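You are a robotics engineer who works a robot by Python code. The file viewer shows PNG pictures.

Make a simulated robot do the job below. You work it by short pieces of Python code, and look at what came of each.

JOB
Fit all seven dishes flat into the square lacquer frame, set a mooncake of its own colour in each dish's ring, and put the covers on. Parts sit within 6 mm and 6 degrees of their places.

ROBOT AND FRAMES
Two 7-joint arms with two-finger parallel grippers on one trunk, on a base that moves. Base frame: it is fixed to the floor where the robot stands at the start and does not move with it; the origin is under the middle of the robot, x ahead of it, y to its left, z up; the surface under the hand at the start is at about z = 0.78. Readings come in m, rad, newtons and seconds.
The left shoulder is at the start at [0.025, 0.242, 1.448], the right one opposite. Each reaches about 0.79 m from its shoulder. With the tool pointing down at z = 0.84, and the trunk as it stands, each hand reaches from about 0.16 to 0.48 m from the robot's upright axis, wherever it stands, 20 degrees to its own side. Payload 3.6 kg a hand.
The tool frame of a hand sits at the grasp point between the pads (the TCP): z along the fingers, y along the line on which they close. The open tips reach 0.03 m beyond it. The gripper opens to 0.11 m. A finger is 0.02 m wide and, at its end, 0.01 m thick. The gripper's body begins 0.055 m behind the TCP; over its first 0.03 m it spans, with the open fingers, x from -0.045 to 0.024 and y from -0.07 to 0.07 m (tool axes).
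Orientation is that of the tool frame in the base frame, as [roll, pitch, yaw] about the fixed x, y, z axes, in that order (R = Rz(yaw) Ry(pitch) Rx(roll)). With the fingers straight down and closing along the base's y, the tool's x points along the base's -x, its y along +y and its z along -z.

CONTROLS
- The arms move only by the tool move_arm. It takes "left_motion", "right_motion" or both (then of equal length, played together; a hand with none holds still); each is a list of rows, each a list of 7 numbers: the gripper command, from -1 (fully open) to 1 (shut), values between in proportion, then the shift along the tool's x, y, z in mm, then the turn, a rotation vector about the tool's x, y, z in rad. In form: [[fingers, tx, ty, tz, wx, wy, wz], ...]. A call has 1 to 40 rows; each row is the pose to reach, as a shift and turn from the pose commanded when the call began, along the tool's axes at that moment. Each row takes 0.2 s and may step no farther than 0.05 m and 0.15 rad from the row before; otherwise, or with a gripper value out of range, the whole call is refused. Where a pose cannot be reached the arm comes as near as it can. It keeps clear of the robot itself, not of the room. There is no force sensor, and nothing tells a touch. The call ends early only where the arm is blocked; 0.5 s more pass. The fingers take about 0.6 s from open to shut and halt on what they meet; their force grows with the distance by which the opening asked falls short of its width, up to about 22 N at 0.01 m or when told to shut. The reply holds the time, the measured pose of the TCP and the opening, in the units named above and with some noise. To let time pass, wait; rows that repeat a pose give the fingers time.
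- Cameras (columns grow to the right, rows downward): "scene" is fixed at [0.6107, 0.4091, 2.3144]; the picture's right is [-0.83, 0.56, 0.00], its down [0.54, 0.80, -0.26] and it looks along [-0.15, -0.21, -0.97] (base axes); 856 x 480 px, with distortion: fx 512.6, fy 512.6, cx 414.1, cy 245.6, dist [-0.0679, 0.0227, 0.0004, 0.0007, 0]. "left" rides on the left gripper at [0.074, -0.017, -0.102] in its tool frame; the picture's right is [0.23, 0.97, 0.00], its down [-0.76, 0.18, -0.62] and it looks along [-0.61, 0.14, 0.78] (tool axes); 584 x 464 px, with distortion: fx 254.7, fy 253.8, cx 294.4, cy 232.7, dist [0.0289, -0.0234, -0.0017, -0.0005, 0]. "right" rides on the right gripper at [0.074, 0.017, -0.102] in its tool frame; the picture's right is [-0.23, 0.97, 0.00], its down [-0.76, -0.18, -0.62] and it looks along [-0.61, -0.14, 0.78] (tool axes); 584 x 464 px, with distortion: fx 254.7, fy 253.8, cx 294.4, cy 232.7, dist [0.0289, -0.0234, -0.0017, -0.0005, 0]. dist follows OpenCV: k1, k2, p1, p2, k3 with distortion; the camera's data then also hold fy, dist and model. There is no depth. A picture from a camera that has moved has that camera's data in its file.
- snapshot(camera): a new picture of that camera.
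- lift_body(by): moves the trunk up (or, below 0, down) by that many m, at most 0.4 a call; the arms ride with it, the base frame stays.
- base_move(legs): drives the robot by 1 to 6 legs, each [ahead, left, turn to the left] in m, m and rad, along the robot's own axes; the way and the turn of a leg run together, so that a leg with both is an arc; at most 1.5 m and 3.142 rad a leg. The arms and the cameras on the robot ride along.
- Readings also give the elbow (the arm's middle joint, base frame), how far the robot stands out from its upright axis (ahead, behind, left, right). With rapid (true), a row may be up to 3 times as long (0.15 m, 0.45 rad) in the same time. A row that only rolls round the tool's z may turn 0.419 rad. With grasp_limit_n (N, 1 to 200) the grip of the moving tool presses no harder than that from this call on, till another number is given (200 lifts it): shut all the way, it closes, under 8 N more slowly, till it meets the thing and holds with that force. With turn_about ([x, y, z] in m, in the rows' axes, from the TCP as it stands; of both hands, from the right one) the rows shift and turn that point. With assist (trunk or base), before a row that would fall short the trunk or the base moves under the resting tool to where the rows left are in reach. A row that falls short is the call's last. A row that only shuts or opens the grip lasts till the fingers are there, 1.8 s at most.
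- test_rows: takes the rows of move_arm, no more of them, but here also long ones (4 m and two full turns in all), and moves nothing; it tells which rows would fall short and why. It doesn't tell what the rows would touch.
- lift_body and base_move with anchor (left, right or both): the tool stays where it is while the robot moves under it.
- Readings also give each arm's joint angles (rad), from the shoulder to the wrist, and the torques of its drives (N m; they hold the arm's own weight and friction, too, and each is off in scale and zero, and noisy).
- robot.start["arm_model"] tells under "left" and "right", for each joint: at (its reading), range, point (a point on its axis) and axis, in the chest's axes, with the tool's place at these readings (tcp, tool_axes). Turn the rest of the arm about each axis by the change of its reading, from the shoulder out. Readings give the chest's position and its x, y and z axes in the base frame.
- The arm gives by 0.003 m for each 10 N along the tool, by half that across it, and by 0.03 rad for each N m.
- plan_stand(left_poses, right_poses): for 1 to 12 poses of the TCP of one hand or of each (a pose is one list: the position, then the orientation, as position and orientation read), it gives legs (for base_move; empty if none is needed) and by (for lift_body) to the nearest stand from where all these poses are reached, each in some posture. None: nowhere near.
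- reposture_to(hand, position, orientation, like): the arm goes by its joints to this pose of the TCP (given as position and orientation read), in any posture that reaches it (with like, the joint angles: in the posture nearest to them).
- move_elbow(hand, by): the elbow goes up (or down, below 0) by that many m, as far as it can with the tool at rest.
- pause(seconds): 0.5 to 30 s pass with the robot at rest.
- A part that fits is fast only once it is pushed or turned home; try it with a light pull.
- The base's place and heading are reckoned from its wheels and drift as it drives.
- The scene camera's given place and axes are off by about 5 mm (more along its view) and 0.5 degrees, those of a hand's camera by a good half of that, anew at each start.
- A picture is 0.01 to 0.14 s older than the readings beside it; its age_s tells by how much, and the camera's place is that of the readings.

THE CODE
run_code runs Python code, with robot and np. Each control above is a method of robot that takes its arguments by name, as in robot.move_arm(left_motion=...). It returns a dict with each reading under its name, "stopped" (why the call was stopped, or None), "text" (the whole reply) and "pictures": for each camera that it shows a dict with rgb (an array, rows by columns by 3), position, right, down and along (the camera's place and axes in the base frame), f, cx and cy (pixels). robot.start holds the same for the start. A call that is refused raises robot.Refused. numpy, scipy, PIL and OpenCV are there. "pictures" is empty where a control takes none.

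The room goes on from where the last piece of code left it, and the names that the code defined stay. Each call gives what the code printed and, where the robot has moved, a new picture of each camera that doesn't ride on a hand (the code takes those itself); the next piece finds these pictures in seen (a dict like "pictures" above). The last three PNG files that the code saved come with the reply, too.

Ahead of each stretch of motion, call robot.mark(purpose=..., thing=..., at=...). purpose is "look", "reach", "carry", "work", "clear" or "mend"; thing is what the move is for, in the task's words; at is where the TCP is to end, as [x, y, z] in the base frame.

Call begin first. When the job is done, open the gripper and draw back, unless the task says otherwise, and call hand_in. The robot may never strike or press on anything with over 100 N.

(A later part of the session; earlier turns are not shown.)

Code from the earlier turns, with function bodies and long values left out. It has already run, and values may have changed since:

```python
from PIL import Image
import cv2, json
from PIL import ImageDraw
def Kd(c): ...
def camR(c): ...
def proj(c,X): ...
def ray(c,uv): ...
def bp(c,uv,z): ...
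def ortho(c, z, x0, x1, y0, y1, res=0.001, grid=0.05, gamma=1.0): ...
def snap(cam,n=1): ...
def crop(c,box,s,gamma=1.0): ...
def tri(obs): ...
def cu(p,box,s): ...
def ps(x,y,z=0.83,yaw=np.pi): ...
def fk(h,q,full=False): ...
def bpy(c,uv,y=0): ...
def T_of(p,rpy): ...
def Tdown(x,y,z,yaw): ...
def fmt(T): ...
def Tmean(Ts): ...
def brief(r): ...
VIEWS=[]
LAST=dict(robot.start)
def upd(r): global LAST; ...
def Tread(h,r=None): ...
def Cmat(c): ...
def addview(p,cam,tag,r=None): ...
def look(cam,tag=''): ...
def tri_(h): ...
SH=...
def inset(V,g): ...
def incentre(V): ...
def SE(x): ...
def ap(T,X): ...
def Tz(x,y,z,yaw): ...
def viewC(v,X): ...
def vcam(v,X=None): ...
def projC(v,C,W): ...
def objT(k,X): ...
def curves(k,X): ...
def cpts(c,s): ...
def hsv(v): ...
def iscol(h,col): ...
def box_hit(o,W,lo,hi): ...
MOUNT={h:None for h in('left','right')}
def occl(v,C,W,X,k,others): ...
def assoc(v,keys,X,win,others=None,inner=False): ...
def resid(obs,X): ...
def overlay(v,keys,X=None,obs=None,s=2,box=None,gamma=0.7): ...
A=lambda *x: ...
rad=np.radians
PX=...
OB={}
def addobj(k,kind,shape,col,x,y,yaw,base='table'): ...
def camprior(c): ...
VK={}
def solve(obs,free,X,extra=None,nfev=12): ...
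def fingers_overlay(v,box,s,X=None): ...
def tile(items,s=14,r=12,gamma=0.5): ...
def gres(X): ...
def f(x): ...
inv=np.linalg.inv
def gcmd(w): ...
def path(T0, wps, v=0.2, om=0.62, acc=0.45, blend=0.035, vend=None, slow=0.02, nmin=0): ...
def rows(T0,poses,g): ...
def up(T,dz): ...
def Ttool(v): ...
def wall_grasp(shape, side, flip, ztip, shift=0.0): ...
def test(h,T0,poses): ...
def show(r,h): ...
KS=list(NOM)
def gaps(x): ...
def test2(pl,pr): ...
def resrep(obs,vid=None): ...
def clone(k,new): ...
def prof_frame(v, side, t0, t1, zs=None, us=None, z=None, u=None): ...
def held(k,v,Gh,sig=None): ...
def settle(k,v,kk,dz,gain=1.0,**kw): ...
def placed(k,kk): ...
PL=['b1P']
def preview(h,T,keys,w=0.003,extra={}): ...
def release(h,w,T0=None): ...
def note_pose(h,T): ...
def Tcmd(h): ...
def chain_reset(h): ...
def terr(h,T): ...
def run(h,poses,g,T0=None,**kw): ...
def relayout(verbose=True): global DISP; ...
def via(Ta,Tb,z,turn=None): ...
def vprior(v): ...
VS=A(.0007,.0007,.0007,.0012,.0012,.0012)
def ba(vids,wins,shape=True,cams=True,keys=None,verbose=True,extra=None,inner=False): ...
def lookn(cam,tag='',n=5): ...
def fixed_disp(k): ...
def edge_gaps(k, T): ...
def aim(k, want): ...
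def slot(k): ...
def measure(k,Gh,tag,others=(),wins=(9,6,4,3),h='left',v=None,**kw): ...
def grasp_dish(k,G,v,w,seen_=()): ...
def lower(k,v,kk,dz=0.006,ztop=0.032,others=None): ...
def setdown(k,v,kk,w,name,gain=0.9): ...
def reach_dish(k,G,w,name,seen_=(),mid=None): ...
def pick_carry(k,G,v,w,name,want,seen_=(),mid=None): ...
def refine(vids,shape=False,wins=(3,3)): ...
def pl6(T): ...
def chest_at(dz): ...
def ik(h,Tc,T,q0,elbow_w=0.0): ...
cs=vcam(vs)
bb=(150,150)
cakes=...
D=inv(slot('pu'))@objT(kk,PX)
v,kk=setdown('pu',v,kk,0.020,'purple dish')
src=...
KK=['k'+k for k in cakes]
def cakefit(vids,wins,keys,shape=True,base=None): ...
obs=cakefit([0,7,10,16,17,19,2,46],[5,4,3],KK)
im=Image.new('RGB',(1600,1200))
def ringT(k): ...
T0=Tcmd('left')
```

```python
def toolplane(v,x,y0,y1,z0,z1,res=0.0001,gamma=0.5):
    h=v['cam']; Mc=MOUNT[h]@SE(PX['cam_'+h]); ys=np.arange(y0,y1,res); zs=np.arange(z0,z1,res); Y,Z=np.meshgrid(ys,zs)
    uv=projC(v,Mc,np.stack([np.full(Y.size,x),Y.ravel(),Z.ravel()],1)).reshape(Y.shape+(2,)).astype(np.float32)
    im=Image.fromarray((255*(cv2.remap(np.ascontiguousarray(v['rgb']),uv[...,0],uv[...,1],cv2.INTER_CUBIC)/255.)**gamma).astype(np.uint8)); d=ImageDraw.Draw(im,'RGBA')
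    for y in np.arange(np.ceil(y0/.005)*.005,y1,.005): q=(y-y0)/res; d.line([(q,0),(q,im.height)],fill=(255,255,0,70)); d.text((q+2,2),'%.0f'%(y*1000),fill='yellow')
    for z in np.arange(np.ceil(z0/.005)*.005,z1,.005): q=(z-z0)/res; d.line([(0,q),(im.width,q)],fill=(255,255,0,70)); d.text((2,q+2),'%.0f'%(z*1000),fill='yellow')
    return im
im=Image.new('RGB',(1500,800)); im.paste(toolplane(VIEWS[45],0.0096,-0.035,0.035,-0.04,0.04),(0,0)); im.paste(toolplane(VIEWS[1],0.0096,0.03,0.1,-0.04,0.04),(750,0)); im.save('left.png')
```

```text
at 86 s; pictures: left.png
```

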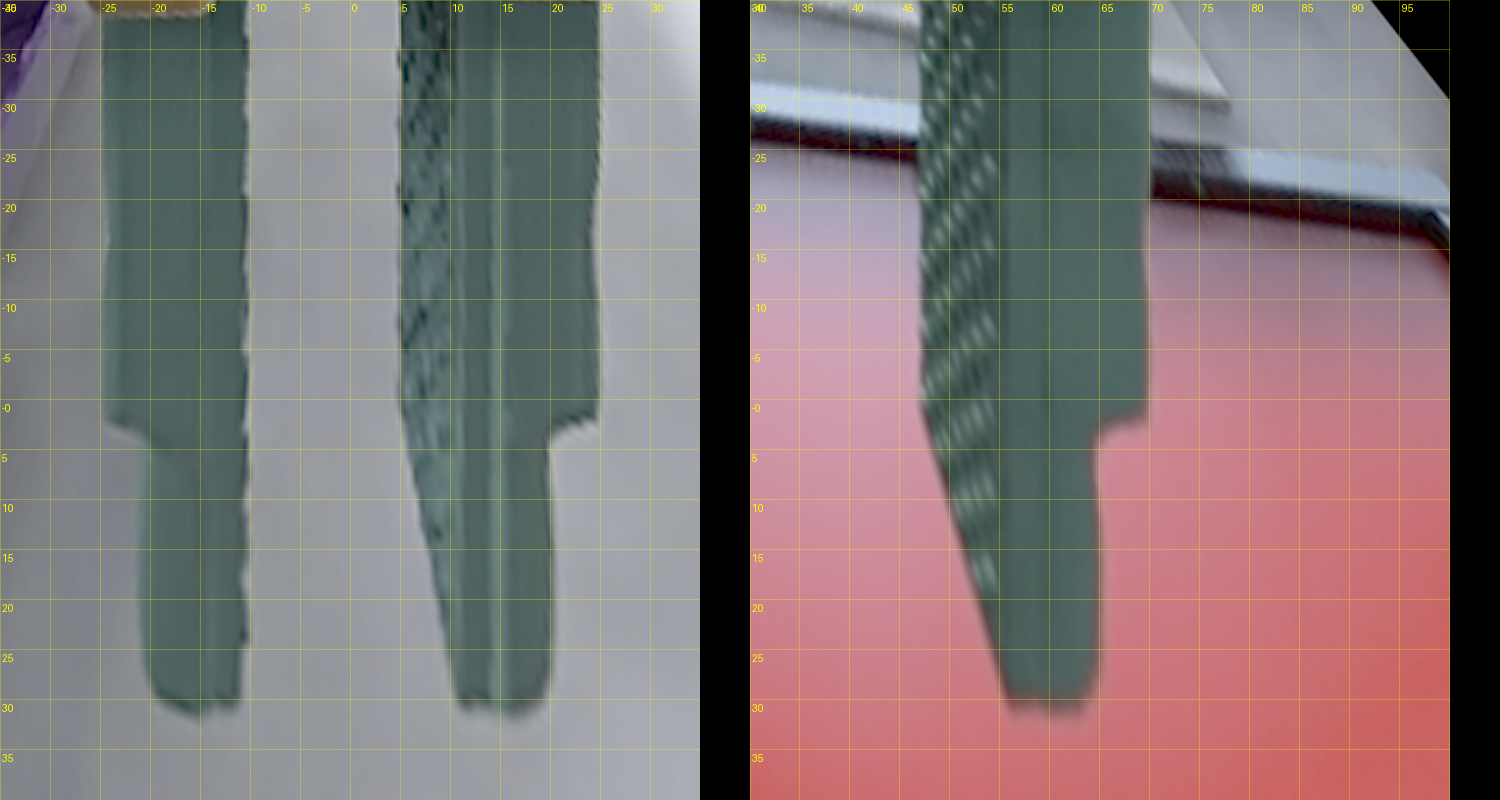

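```python
src=src.replace("HUE={'blue'","HUE={'kgreen':(58,12,45),'blue'").replace("{'blue':[-.7,-.1,.7],","{'kgreen':[-.3,.8,-.5],'blue':[-.7,-.1,.7],"); exec(src); OB['kgreen']['col']='kgreen'
ONTRAY=list(KK)
def finger_clear(Tg,w,k):
    best=1
    for j in ONTRAY:
        if j==k: continue
        p=ap(inv(Tg),objT(j,PX)[:3,3]+[0,0,0.01])
        dx=max(abs(p[0])-0.01,0); dy=max(abs(abs(p[1])-(w/2+0.005))-0.005,0); best=min(best,np.hypot(dx,dy)-0.016)
    return best
def cake_G(dx=0.0,ztip=0.0045): return Tdown(dx,0,ztip+0.03,0)      # tool in the cake's frame (cake's yaw = tool's yaw)
def cakeT(k,yaw): p=objT(k,PX)[:3,3]; return Tz(p[0],p[1],p[2],yaw)
G=cake_G(0.006)
print([(y,round(finger_clear(cakeT('kyelB',rad(y))@G,0.040,'kyelB')*1000,1)) for y in range(120,220,10)])
def reach_cake(h,k,G,yaw,name,w=0.040,rise=0.05,mids=()):
    Tg=cakeT(k,yaw)@G; T0=Tcmd(h)
    robot.mark(purpose='reach',thing=name,at=Tg[:3,3].tolist())
    wp=([up(T0,rise)] if rise else [])+list(mids)+[up(Tg,0.058),up(Tg,0.026)]
    pl=path(T0,wp,v=0.22,blend=0.026); tt=test(h,T0,pl); print(len(pl),tt); assert 'every' in tt
    g=np.full(len(pl),gcmd(w)); 
    if rise: g[:2]=gcmd(LAST[h+'_width'])
    r=run(h,pl,g,T0)
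    v=lookn(h,'hover '+k); VK[v['id']]=list(ONTRAY); p0={j:PX[j].copy() for j in ONTRAY}
    obs=[]
    for win in (9,6,4):
        obs=assoc(v,ONTRAY,PX,win); solve(obs,{j:(None,A(.01,.01,1e-4)) for j in set(o['k'] for o in obs)},PX,nfev=4)
    note_pose(h,Ttool(v)); print(v['id'],fmt(Ttool(v)),fmt(Tg),{j:(((PX[j]-p0[j])[:2]*1000).round(1).tolist(),sum(len(o['s']) for o in obs if o['k']==j)) for j in ONTRAY})
    overlay(v,ONTRAY,obs=obs,s=3,box=(0,0,584,330)).save(h+'.png'); return v
v=reach_cake('left','kyelB',G,rad(165),'yellow mooncake')
```

```text
[(120, np.float64(20.6)), (130, np.float64(21.0)), (140, np.float64(15.9)), (150, np.float64(11.3)), (160, np.float64(7.5)), (170, np.float64(5.3)), (180, np.float64(5.1)), (190, np.float64(4.8)), (200, np.float64(3.0)), (210, np.float64(1.2))]
9 every row is in reach
t 88.5 stopped None ([616.6, 39.7, 848.9], [179.79, 0.0, 164.78]) w 0.0402 q [1.4, 0.01, -0.93, 1.02, 1.71, -2.31, 1.36] elbow [0.397, 0.222, 0.984] chest [0.0868, -0.0013, 1.0974]
    ["left joints allow a turn about the tool's z of: [4.363, -1.571]"]
53 ([617.2, 39.7, 849.7], [179.72, -0.05, 165.06]) ([618.1, 39.4, 823.6], [180.0, 0.0, 165.0]) {'kpink': ([0.0, 0.0], 0), 'kblueA': ([1.3, 1.0], 29), 'kblueB': ([1.1, -2.5], 4), 'kyelA': ([0.3, -0.7], 43), 'kgreen': ([0.8, 0.5], 20), 'kyelB': ([0.5, -0.6], 42), 'kpurple': ([-0.1, -0.1], 23)}
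at 88 s; pictures: scene, left.png
```

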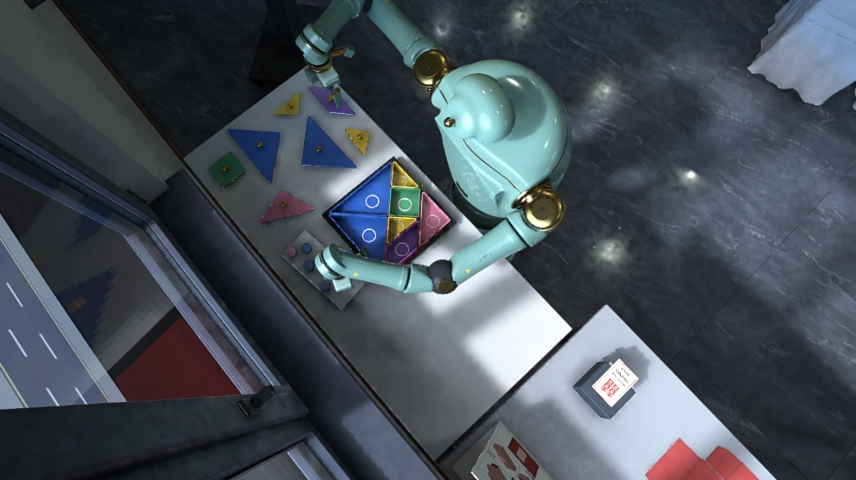

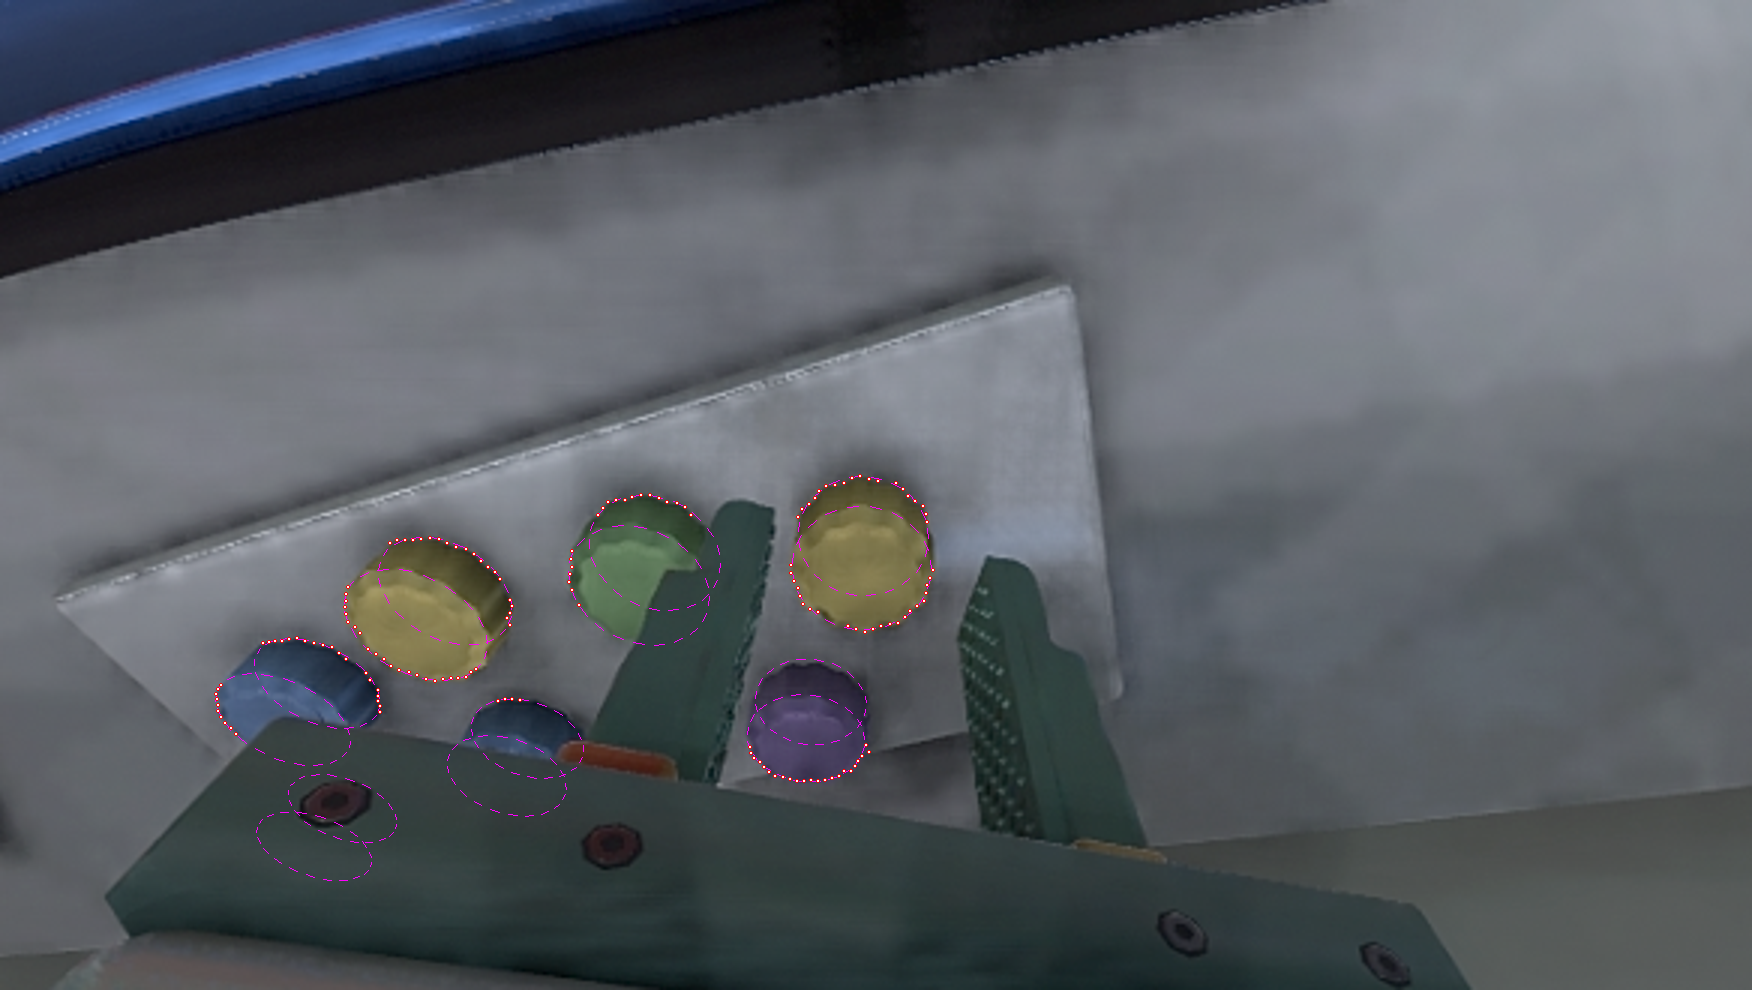

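```python
cakefit([0,7,10,16,17,19,53],[4,3],[k for k in KK if k!='kpink'])
def fit_held_cake(k,v,Gh,wins=(8,5,4),sig=A(.006,.003,.001,.02,.02,1e-4),others=()):
    kk=held(k,v,Gh,sig)
    for win in wins:
        obs=assoc(v,[kk],PX,win,others=[kk]+list(others))
        if obs: solve(obs,{kk:(np.zeros(6),sig)},PX,nfev=4)
    return kk,obs
def grasp_cake(h,k,G,yaw,v,w=0.040):
    T0=Ttool(v); Tg=cakeT(k,yaw)@G
    pl=path(T0,[up(Tg,0.018),Tg],v=0.07,blend=0.004,vend=0.04)
    r=run(h,pl+[Tg],[gcmd(w)]*len(pl)+[1],T0,grasp_limit_n=8)
    v=lookn(h,'grip '+k); ONTRAY.remove(k)
    if len(ONTRAY)>=2:
        for win in (6,4):
            obs=assoc(v,ONTRAY,PX,win,others=ONTRAY+[k])
            if obs: solve([dict(o,w=0.5) for o in obs],{'view%d'%v['id']:(vprior(v),VS)},PX,nfev=3)
    note_pose(h,Ttool(v)); Tt=Ttool(v)
    Gh=G.copy(); Gh[2,3]=Tt[2,3]-objT(k,PX)[2,3]
    kk,obs=fit_held_cake(k,v,Gh,sig=A(.006,.003,.0005,.005,.005,1e-4)); Gh=inv(objT(kk,PX))@Tt
    print(v['id'],fmt(Tt),fmt(Tg),'Gh',fmt(Gh),'n',sum(len(o['s']) for o in obs)); overlay(v,[kk]+ONTRAY,obs=obs,s=4,box=(120,80,460,300)).save('grip.png'); return v,Gh,r
v,Gh,r=grasp_cake('left','kyelB',G,rad(165),v)
```

```text
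kyelA [637.6 -66.2  -0. ] [0.1 0.1 0.1]
kpurple [675.2  20.4   0. ] [0.2 0.2 0.1]
kblueA [ 665.3 -112.8   -0. ] [0.2 0.1 0.1]
kyelB [624.9  37.2   0. ] [0.1 0.1 0.1]
kblueB [686.2 -60.    0. ] [0.2 0.2 0.1]
kgreen [627.6 -12.6  -0. ] [0.1 0.1 0.1]
kh [14.6] [0.2]
kr [15.6] [0.1]
tz [8.9] [0.1]
t 91.1 stopped None ([620.1, 38.6, 823.2], [-179.74, 0.06, 165.07]) w 0.0311 q [1.37, -0.0, -0.93, 0.97, 1.62, -2.21, 1.26] elbow [0.394, 0.215, 0.972] chest [0.0864, -0.0014, 1.0974]
    ["left joints allow a turn about the tool's z of: [4.189, -1.745]"]
54 ([619.8, 38.9, 823.7], [-179.75, 0.03, 165.14]) ([619.1, 38.8, 823.1], [180.0, 0.0, 165.0]) Gh ([5.6, -0.0, 35.5], [179.99, 0.04, -0.0]) n 27
at 91 s; pictures: scene, grip.png
```

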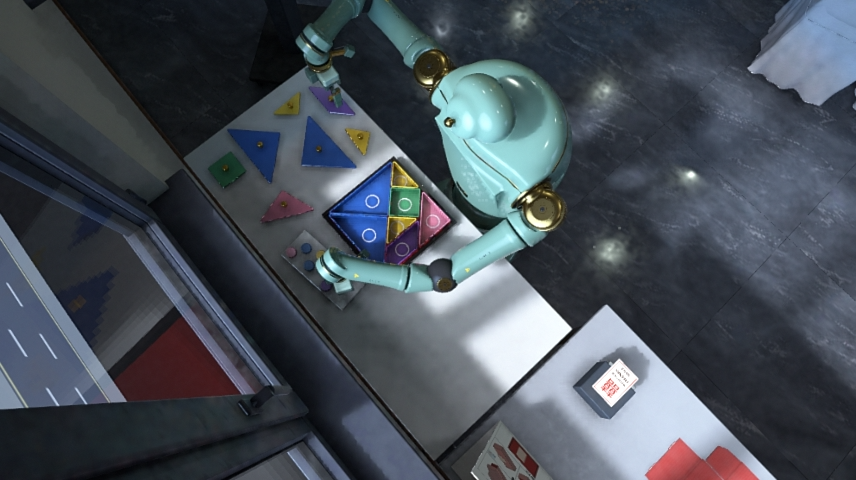

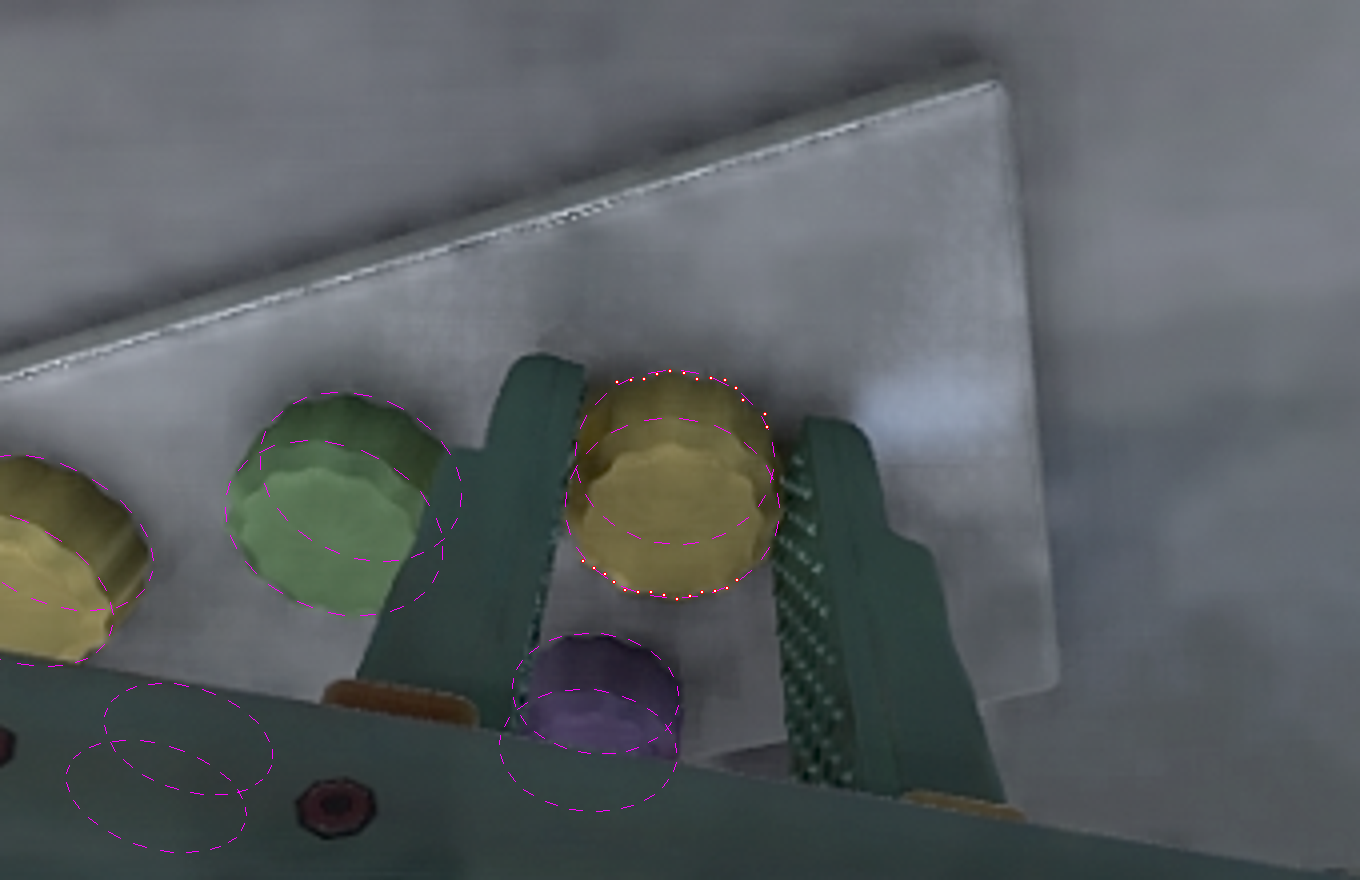

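```python
def cake_target(d,yaw,shift=0.0):
    T=ringT(d); p=T[:3,3]+shift*np.array([np.cos(yaw),np.sin(yaw),0]); return Tz(p[0],p[1],p[2],yaw)
def wall_clear(d,Tt,w):
    V,N=inset(SH[OB[d]['shape']]*PX['a'][0],PX['g'][0]+0.003); D=inv(objT(d+'P',PX))@Tt
    out=[]
    for sy in (1,-1):
        Pn=ap(D,[[sx*0.01,sy*(w/2+0.01),z] for sx in(1,-1) for z in (0.03,0.008)])[:,:2]; out.append(round(float(((N*V).sum(1)-Pn@N.T).min())*1000,1))
    return out
INDISH={}
def measure_cake(h,k,d,Gh,tag,Tc):
    v=lookn(h,tag); kk=held(k,v,Gh,A(.003,.002,.0007,.01,.01,1e-4)); VK[v['id']]=['F',kk]+PL+list(INDISH.values())
    for win in (8,5,3,3):
        obs=assoc(v,['F']+PL,PX,win,others=VK[v['id']],inner=True); solve(obs,{'view%d'%v['id']:(vprior(v),VS*(1 if 'VSF' not in globals() else VSF))},PX,nfev=4)
    rr=np.concatenate(resid(obs,PX))
    obs2=assoc(v,[d+'P'],PX,3,others=VK[v['id']],inner=True); p0=PX[d+'P'].copy()
    if sum(len(o['s']) for o in obs2)>25: solve(obs2,{d+'P':(None,A(.0007,.0007,.004))},PX,nfev=3)
    kk,obk=fit_held_cake(k,v,Gh,wins=(5,4),sig=A(.003,.002,.0007,.01,.01,1e-4))
    Tt=Ttool(v); note_pose(h,Tt); Dk=inv(Tc())@objT(kk,PX)
    print('view',v['id'],'n',len(rr),'med %.2f'%np.median(np.abs(rr)),'corr',(PX['view%d'%v['id']]*1000).round(1),'dish moved',((PX[d+'P']-p0)*[1000,1000,57.3]).round(1),'ncake',sum(len(o['s']) for o in obk))
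    print('  cake off target',fmt(Dk),'inhand',fmt(inv(objT(kk,PX))@Tt),'finger clear',wall_clear(d,Tt,LAST[h+'_width']),terr(h,Tt))
    overlay(v,VK[v['id']],obs=obs+obk,s=3,box=(0,0,584,330)).save(h+'.png'); return v,kk
def carry_cake(h,k,d,Gh,Tc,name,mids=()):
    Tp=Tc()@Gh; robot.mark(purpose='carry',thing=name,at=Tp[:3,3].tolist()); print('planned finger clearance',wall_clear(d,Tp,0.0315),wall_clear(d,Tp,0.036))
    T0=Tcmd(h); pl=path(T0,[up(T0,0.062)]+list(mids)+[up(Tp,0.056),up(Tp,0.034)],v=0.2,blend=0.025); tt=test(h,T0,pl); print(tt); assert 'every' in tt
    r=run(h,pl,1,T0); assert r[h+'_width']>0.028
    return measure_cake(h,k,d,Gh,'hover ring '+d,Tc)
Tc=lambda: cake_target('y1',PX['y1P'][2]-np.pi/2,0.001)
v,kk=carry_cake('left','kyelB','y1',Gh,Tc,'yellow mooncake')
```

```text
planned finger clearance [3.3, 3.4] [1.7, 1.8]
every row is in reach
t 94.1 stopped None ([298.8, -132.9, 864.0], [179.91, 0.11, -172.92]) w 0.0311 q [1.59, -0.24, -1.56, 1.78, 2.08, -2.08, 2.84] elbow [0.395, 0.136, 1.028] chest [0.0867, -0.0015, 1.097]
    ["left joints allow a turn about the tool's z of: [6.283, -0.698]"]
view 55 n 371 med 0.26 corr [ 0.1 -0.4 -1.  -1.   0.3  0. ] dish moved [0.  0.1 0.2] ncake 15
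  cake off target ([-3.0, 4.3, 33.2], [0.03, 0.1, -0.13]) inhand ([8.5, -4.0, 35.7], [179.89, 0.05, -0.0]) finger clear [3.5, 3.3] ('track err', [0.1, -0.1, -0.5, 1.2, -1.5, 0.4])
at 94 s; pictures: scene, left.png
```

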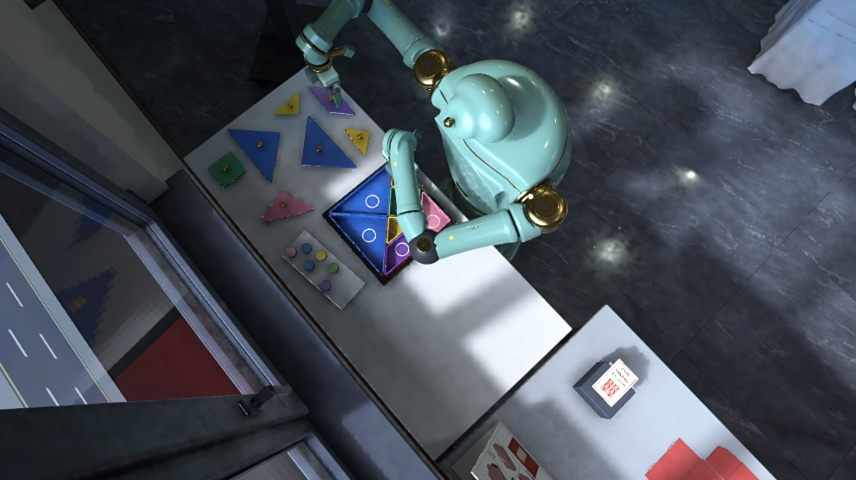

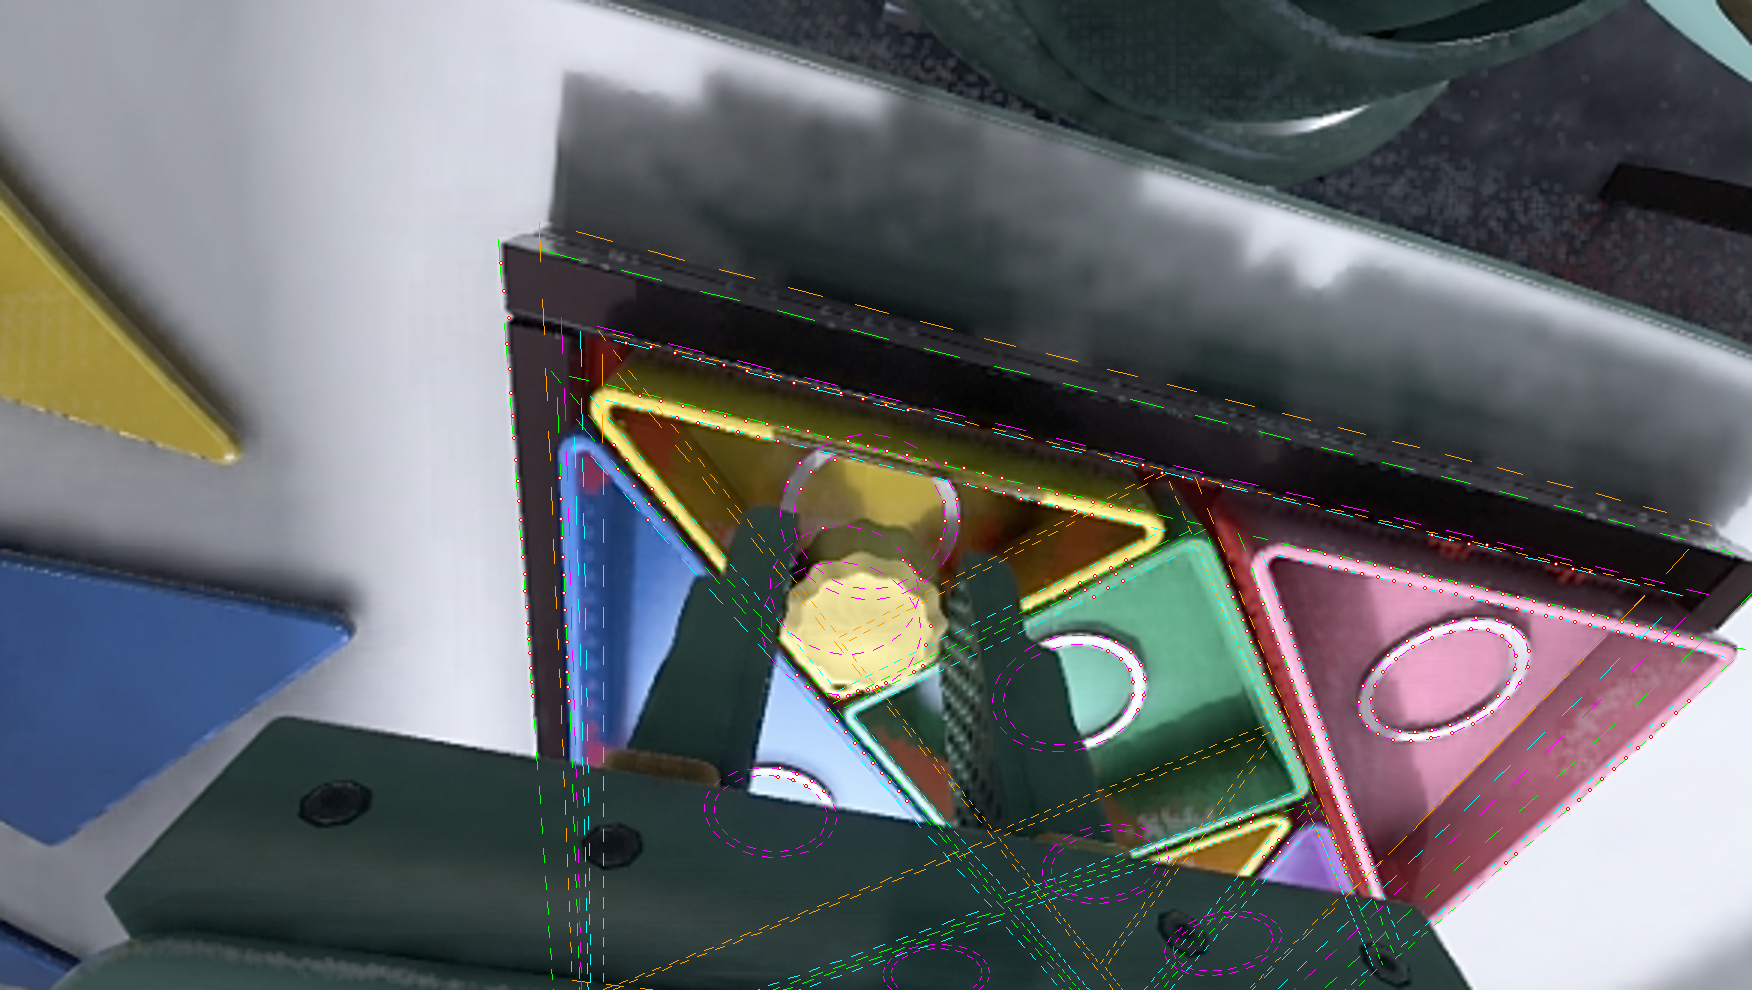

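```python
kk=held('kyelB',v,Gh); print(fmt(inv(Tc())@objT(kk,PX)))
im=Image.new('RGB',(1600,800)); im.paste(overlay(VIEWS[54],[held('kyelB',VIEWS[54],Gh)],s=8,box=(240,150,340,250)),(0,0)); im.paste(overlay(v,[kk],s=8,box=(240,150,340,250)),(800,0)); im.save('grip.png')
```

```text
([-0.1, 0.2, 33.3], [-0.07, 0.11, -0.13])
at 94 s; pictures: grip.png
```

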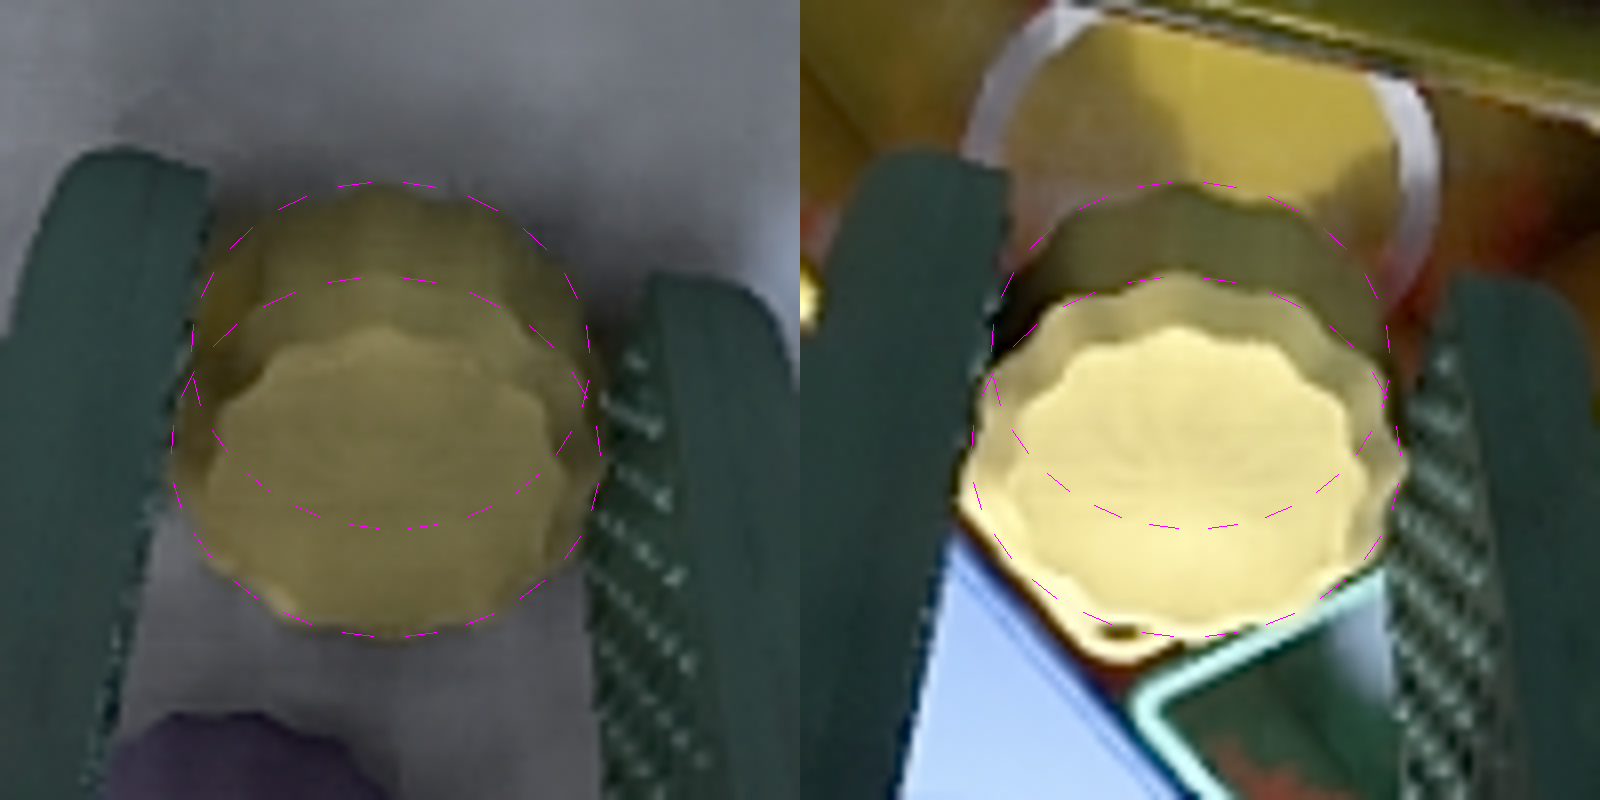

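```python
def measure_cake(h,k,d,Gh,tag,Tc):
    v=lookn(h,tag); kk=held(k,v,Gh); VK[v['id']]=['F',kk]+PL+list(INDISH.values())
    for win in (8,5,3,3):
        OB[kk]['T0']=Ttool(v)@inv(Gh)
        obs=assoc(v,['F']+PL,PX,win,others=VK[v['id']],inner=True); solve(obs,{'view%d'%v['id']:(vprior(v),VS*VSF)},PX,nfev=4)
    rr=np.concatenate(resid(obs,PX))
    obs2=assoc(v,[d+'P'],PX,3,others=VK[v['id']],inner=True); p0=PX[d+'P'].copy()
    if sum(len(o['s']) for o in obs2)>25: solve(obs2,{d+'P':(None,A(.0007,.0007,.004))},PX,nfev=3)
    Tt=Ttool(v); OB[kk]['T0']=Tt@inv(Gh); note_pose(h,Tt); Dk=inv(Tc())@objT(kk,PX)
    print('view',v['id'],'n',len(rr),'med %.2f'%np.median(np.abs(rr)),'corr',(PX['view%d'%v['id']]*1000).round(1),'dish moved',((PX[d+'P']-p0)*[1000,1000,57.3]).round(1))
    print('  cake off target',fmt(Dk),'finger clear',wall_clear(d,Tt,LAST[h+'_width']),terr(h,Tt))
    overlay(v,VK[v['id']],obs=obs,s=3,box=(0,0,584,330)).save(h+'.png'); overlay(v,[kk,d+'P'],s=7,box=(215,110,375,260)).save('grip.png'); return v,kk
VSF=1.0
def lower_cake(h,k,d,Gh,v,Tc):
    T0=Ttool(v); Tp=up(Tc(),0.0005)@Gh; h0=T0[2,3]-Tp[2,3]
    pl=path(T0,[up(Tp,h0-0.004),Tp],v=0.05,blend=0.002,vend=0.025,slow=0.005)
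    r=run(h,pl,1,T0); return measure_cake(h,k,d,Gh,'down '+d,Tc)
v,kk=lower_cake('left','kyelB','y1',Gh,v,Tc)
```

```text
t 95.3 stopped None ([298.1, -132.8, 832.9], [-179.98, 0.06, -172.92]) w 0.0311 q [1.52, -0.23, -1.61, 1.77, 1.97, -2.04, 2.8] elbow [0.39, 0.14, 1.006] chest [0.0868, -0.0015, 1.097]
    ["left joints allow a turn about the tool's z of: [6.109, -0.349]"]
view 56 n 290 med 0.30 corr [ 0.4 -0.6 -0.5 -0.9 -0.4 -0.4] dish moved [0.  0.2 0. ]
  cake off target ([0.6, -0.2, 1.2], [-0.01, 0.0, -0.25]) finger clear [3.7, 4.1] ('track err', [-0.4, 0.2, 0.1, 1.6, -1.5, -3.0])
at 95 s; pictures: scene, left.png, grip.png
```

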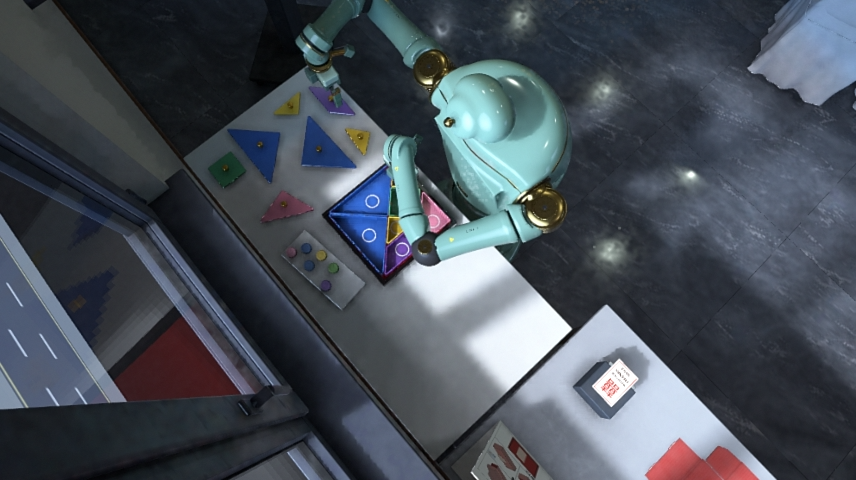

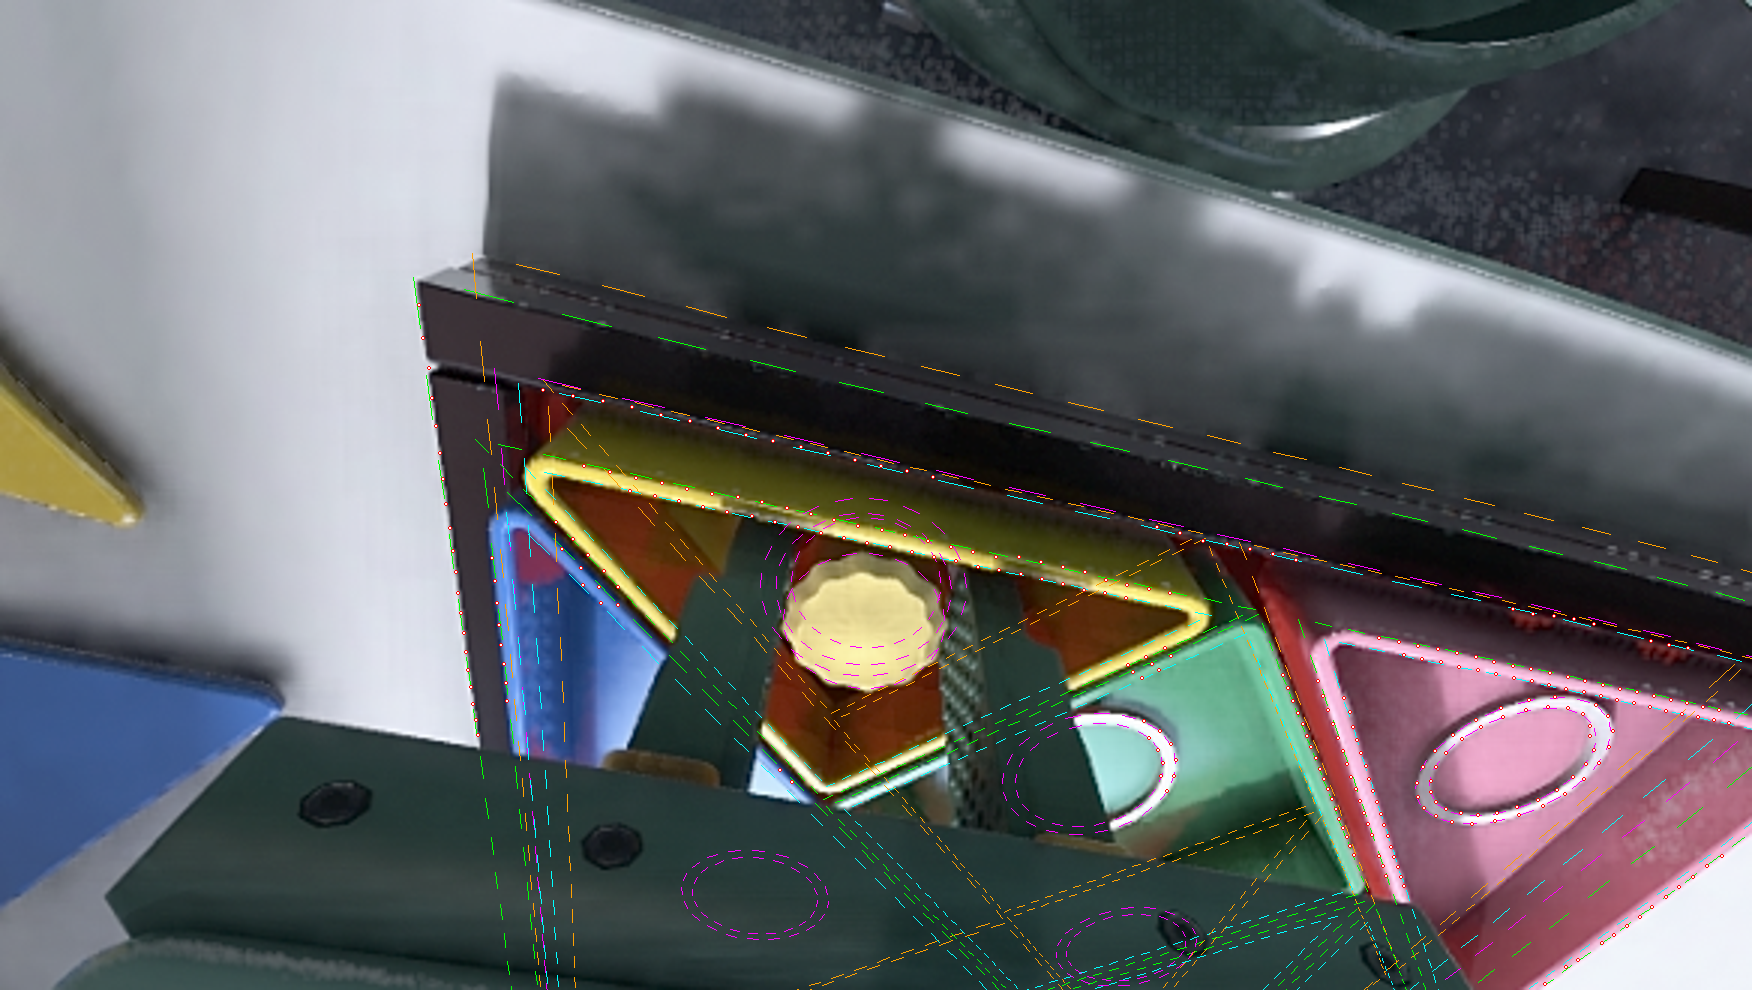

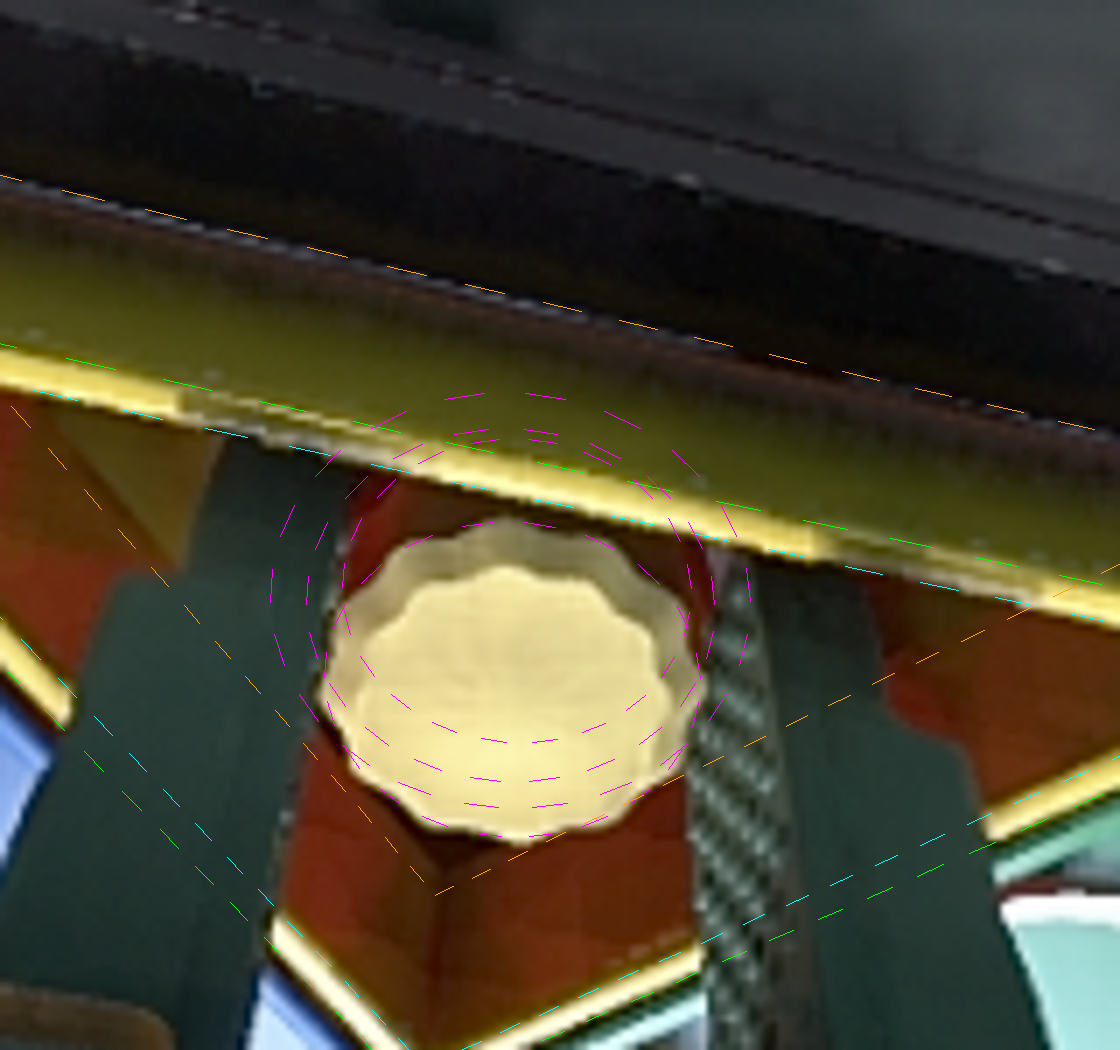

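```python
robot.mark(purpose='clear',thing='yellow mooncake',at=up(Ttool(v),0.05)[:3,3].tolist())
release('left',0.0358)
def put_cake(k,kk,d):
    T=objT(kk,PX); OB[k]=dict(OB[k],base='ring'); PX[k]=A(T[0,3],T[1,3],0); INDISH[d]=k
put_cake('kyelB',kk,'y1')
vv=lookn('left','released yelB'); VK[vv['id']]=['F']+PL; ba([vv['id']],[5,3],shape=False,cams=False,keys=[],verbose=False); note_pose('left',Ttool(vv))
overlay(vv,['kyelB','y1P'],s=7,box=(215,110,375,260)).save('grip.png')
COV={'cgr':'gr','cpk':'pk','cbA':'b1','cbB':'b2','cyA':'y1','cyB':'y2','cpu':'pu'}
def knobT(k): c=incentre(SH[OB[k]['shape']]*PX['a'][0]); return objT(k,PX)@Tz(c[0],c[1],0,0)
pts={k:np.r_[PX[k][:2],0.823] for k in ONTRAY}; pts.update({'r_'+d:np.r_[ringT(d)[:2,3],0.831] for d in KS}); pts.update({k:np.r_[knobT(k)[:2,3],0.824] for k in COV}); pts.update({'c_'+d:np.r_[ringT(d)[:2,3],0.90] for d in KS})
for B,th,sx,sz in (((0.02,-0.12),22,0.105,1.093),((0.03,-0.10),22,0.105,1.093),((0.02,-0.12),28,0.105,1.093),((0.02,-0.12),22,0.05,1.268)):
    c,s_=np.cos(rad(th)),np.sin(rad(th)); S=np.array([B[0]+c*sx+s_*0.242,B[1]+s_*sx-c*0.242,sz])
    print(B,th,S.round(3),{k:int(1000*np.linalg.norm(p+[0,0,0.19]-S)) for k,p in pts.items()})
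print(robot.plan_stand(right_poses=[ps(*pts[k]) for k in ONTRAY+['r_b1','r_gr','r_pk','r_pu','r_y2','cgr']])['text'])
```

```text
t 96.1 stopped None ([298.5, -133.0, 832.5], [-179.98, 0.06, -172.92]) w 0.036 q [1.51, -0.23, -1.61, 1.76, 1.97, -2.04, 2.8] elbow [0.387, 0.137, 1.004] chest [0.0868, -0.0015, 1.097]
    ["left joints allow a turn about the tool's z of: [6.109, -0.349]"]
(0.02, -0.12) 22 [ 0.208 -0.305  1.093] {'kpink': 541, 'kblueA': 502, 'kblueB': 543, 'kyelA': 497, 'kgreen': 517, 'kpurple': 574, 'r_b1': 281, 'r_b2': 389, 'r_pk': 357, 'r_y1': 211, 'r_gr': 285, 'r_y2': 357, 'r_pu': 425, 'cgr': 574, 'cpk': 450, 'cbA': 273, 'cbB': 449, 'cyA': 144, 'cyB': 369, 'cpu': 253, 'c_b1': 272, 'c_b2': 382, 'c_pk': 350, 'c_y1': 198, 'c_gr': 275, 'c_y2': 349, 'c_pu': 419}
(0.03, -0.1) 22 [ 0.218 -0.285  1.093] {'kpink': 525, 'kblueA': 485, 'kblueB': 525, 'kyelA': 479, 'kgreen': 498, 'kpurple': 555, 'r_b1': 261, 'r_b2': 368, 'r_pk': 336, 'r_y1': 190, 'r_gr': 263, 'r_y2': 335, 'r_pu': 403, 'cgr': 571, 'cpk': 439, 'cbA': 270, 'cbB': 449, 'cyA': 142, 'cyB': 377, 'cpu': 265, 'c_b1': 251, 'c_b2': 361, 'c_pk': 328, 'c_y1': 176, 'c_gr': 253, 'c_y2': 327, 'c_pu': 397}
(0.02, -0.12) 28 [ 0.226 -0.284  1.093] {'kpink': 517, 'kblueA': 478, 'kblueB': 517, 'kyelA': 472, 'kgreen': 491, 'kpurple': 548, 'r_b1': 255, 'r_b2': 362, 'r_pk': 334, 'r_y1': 185, 'r_gr': 259, 'r_y2': 330, 'r_pu': 399, 'cgr': 564, 'cpk': 431, 'cbA': 263, 'cbB': 443, 'cyA': 137, 'cyB': 372, 'cpu': 262, 'c_b1': 245, 'c_b2': 354, 'c_pk': 326, 'c_y1': 171, 'c_gr': 249, 'c_y2': 322, 'c_pu': 392}
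(0.02, -0.12) 22 [ 0.157 -0.326  1.268] {'kpink': 643, 'kblueA': 607, 'kblueB': 644, 'kyelA': 602, 'kgreen': 620, 'kpurple': 673, 'r_b1': 408, 'r_b2': 499, 'r_pk': 457, 'r_y1': 346, 'r_gr': 403, 'r_y2': 466, 'r_pu': 526, 'cgr': 661, 'cpk': 557, 'cbA': 398, 'cbB': 544, 'cyA': 304, 'cyB': 460, 'cpu': 359, 'c_b1': 370, 'c_b2': 468, 'c_pk': 424, 'c_y1': 301, 'c_gr': 365, 'c_y2': 434, 'c_pu': 497}
legs: [[0.075, -0.45, 0.0], [0.0, 0.0, 1.571]]
by: 0.0
at 96 s; pictures: scene, grip.png
```

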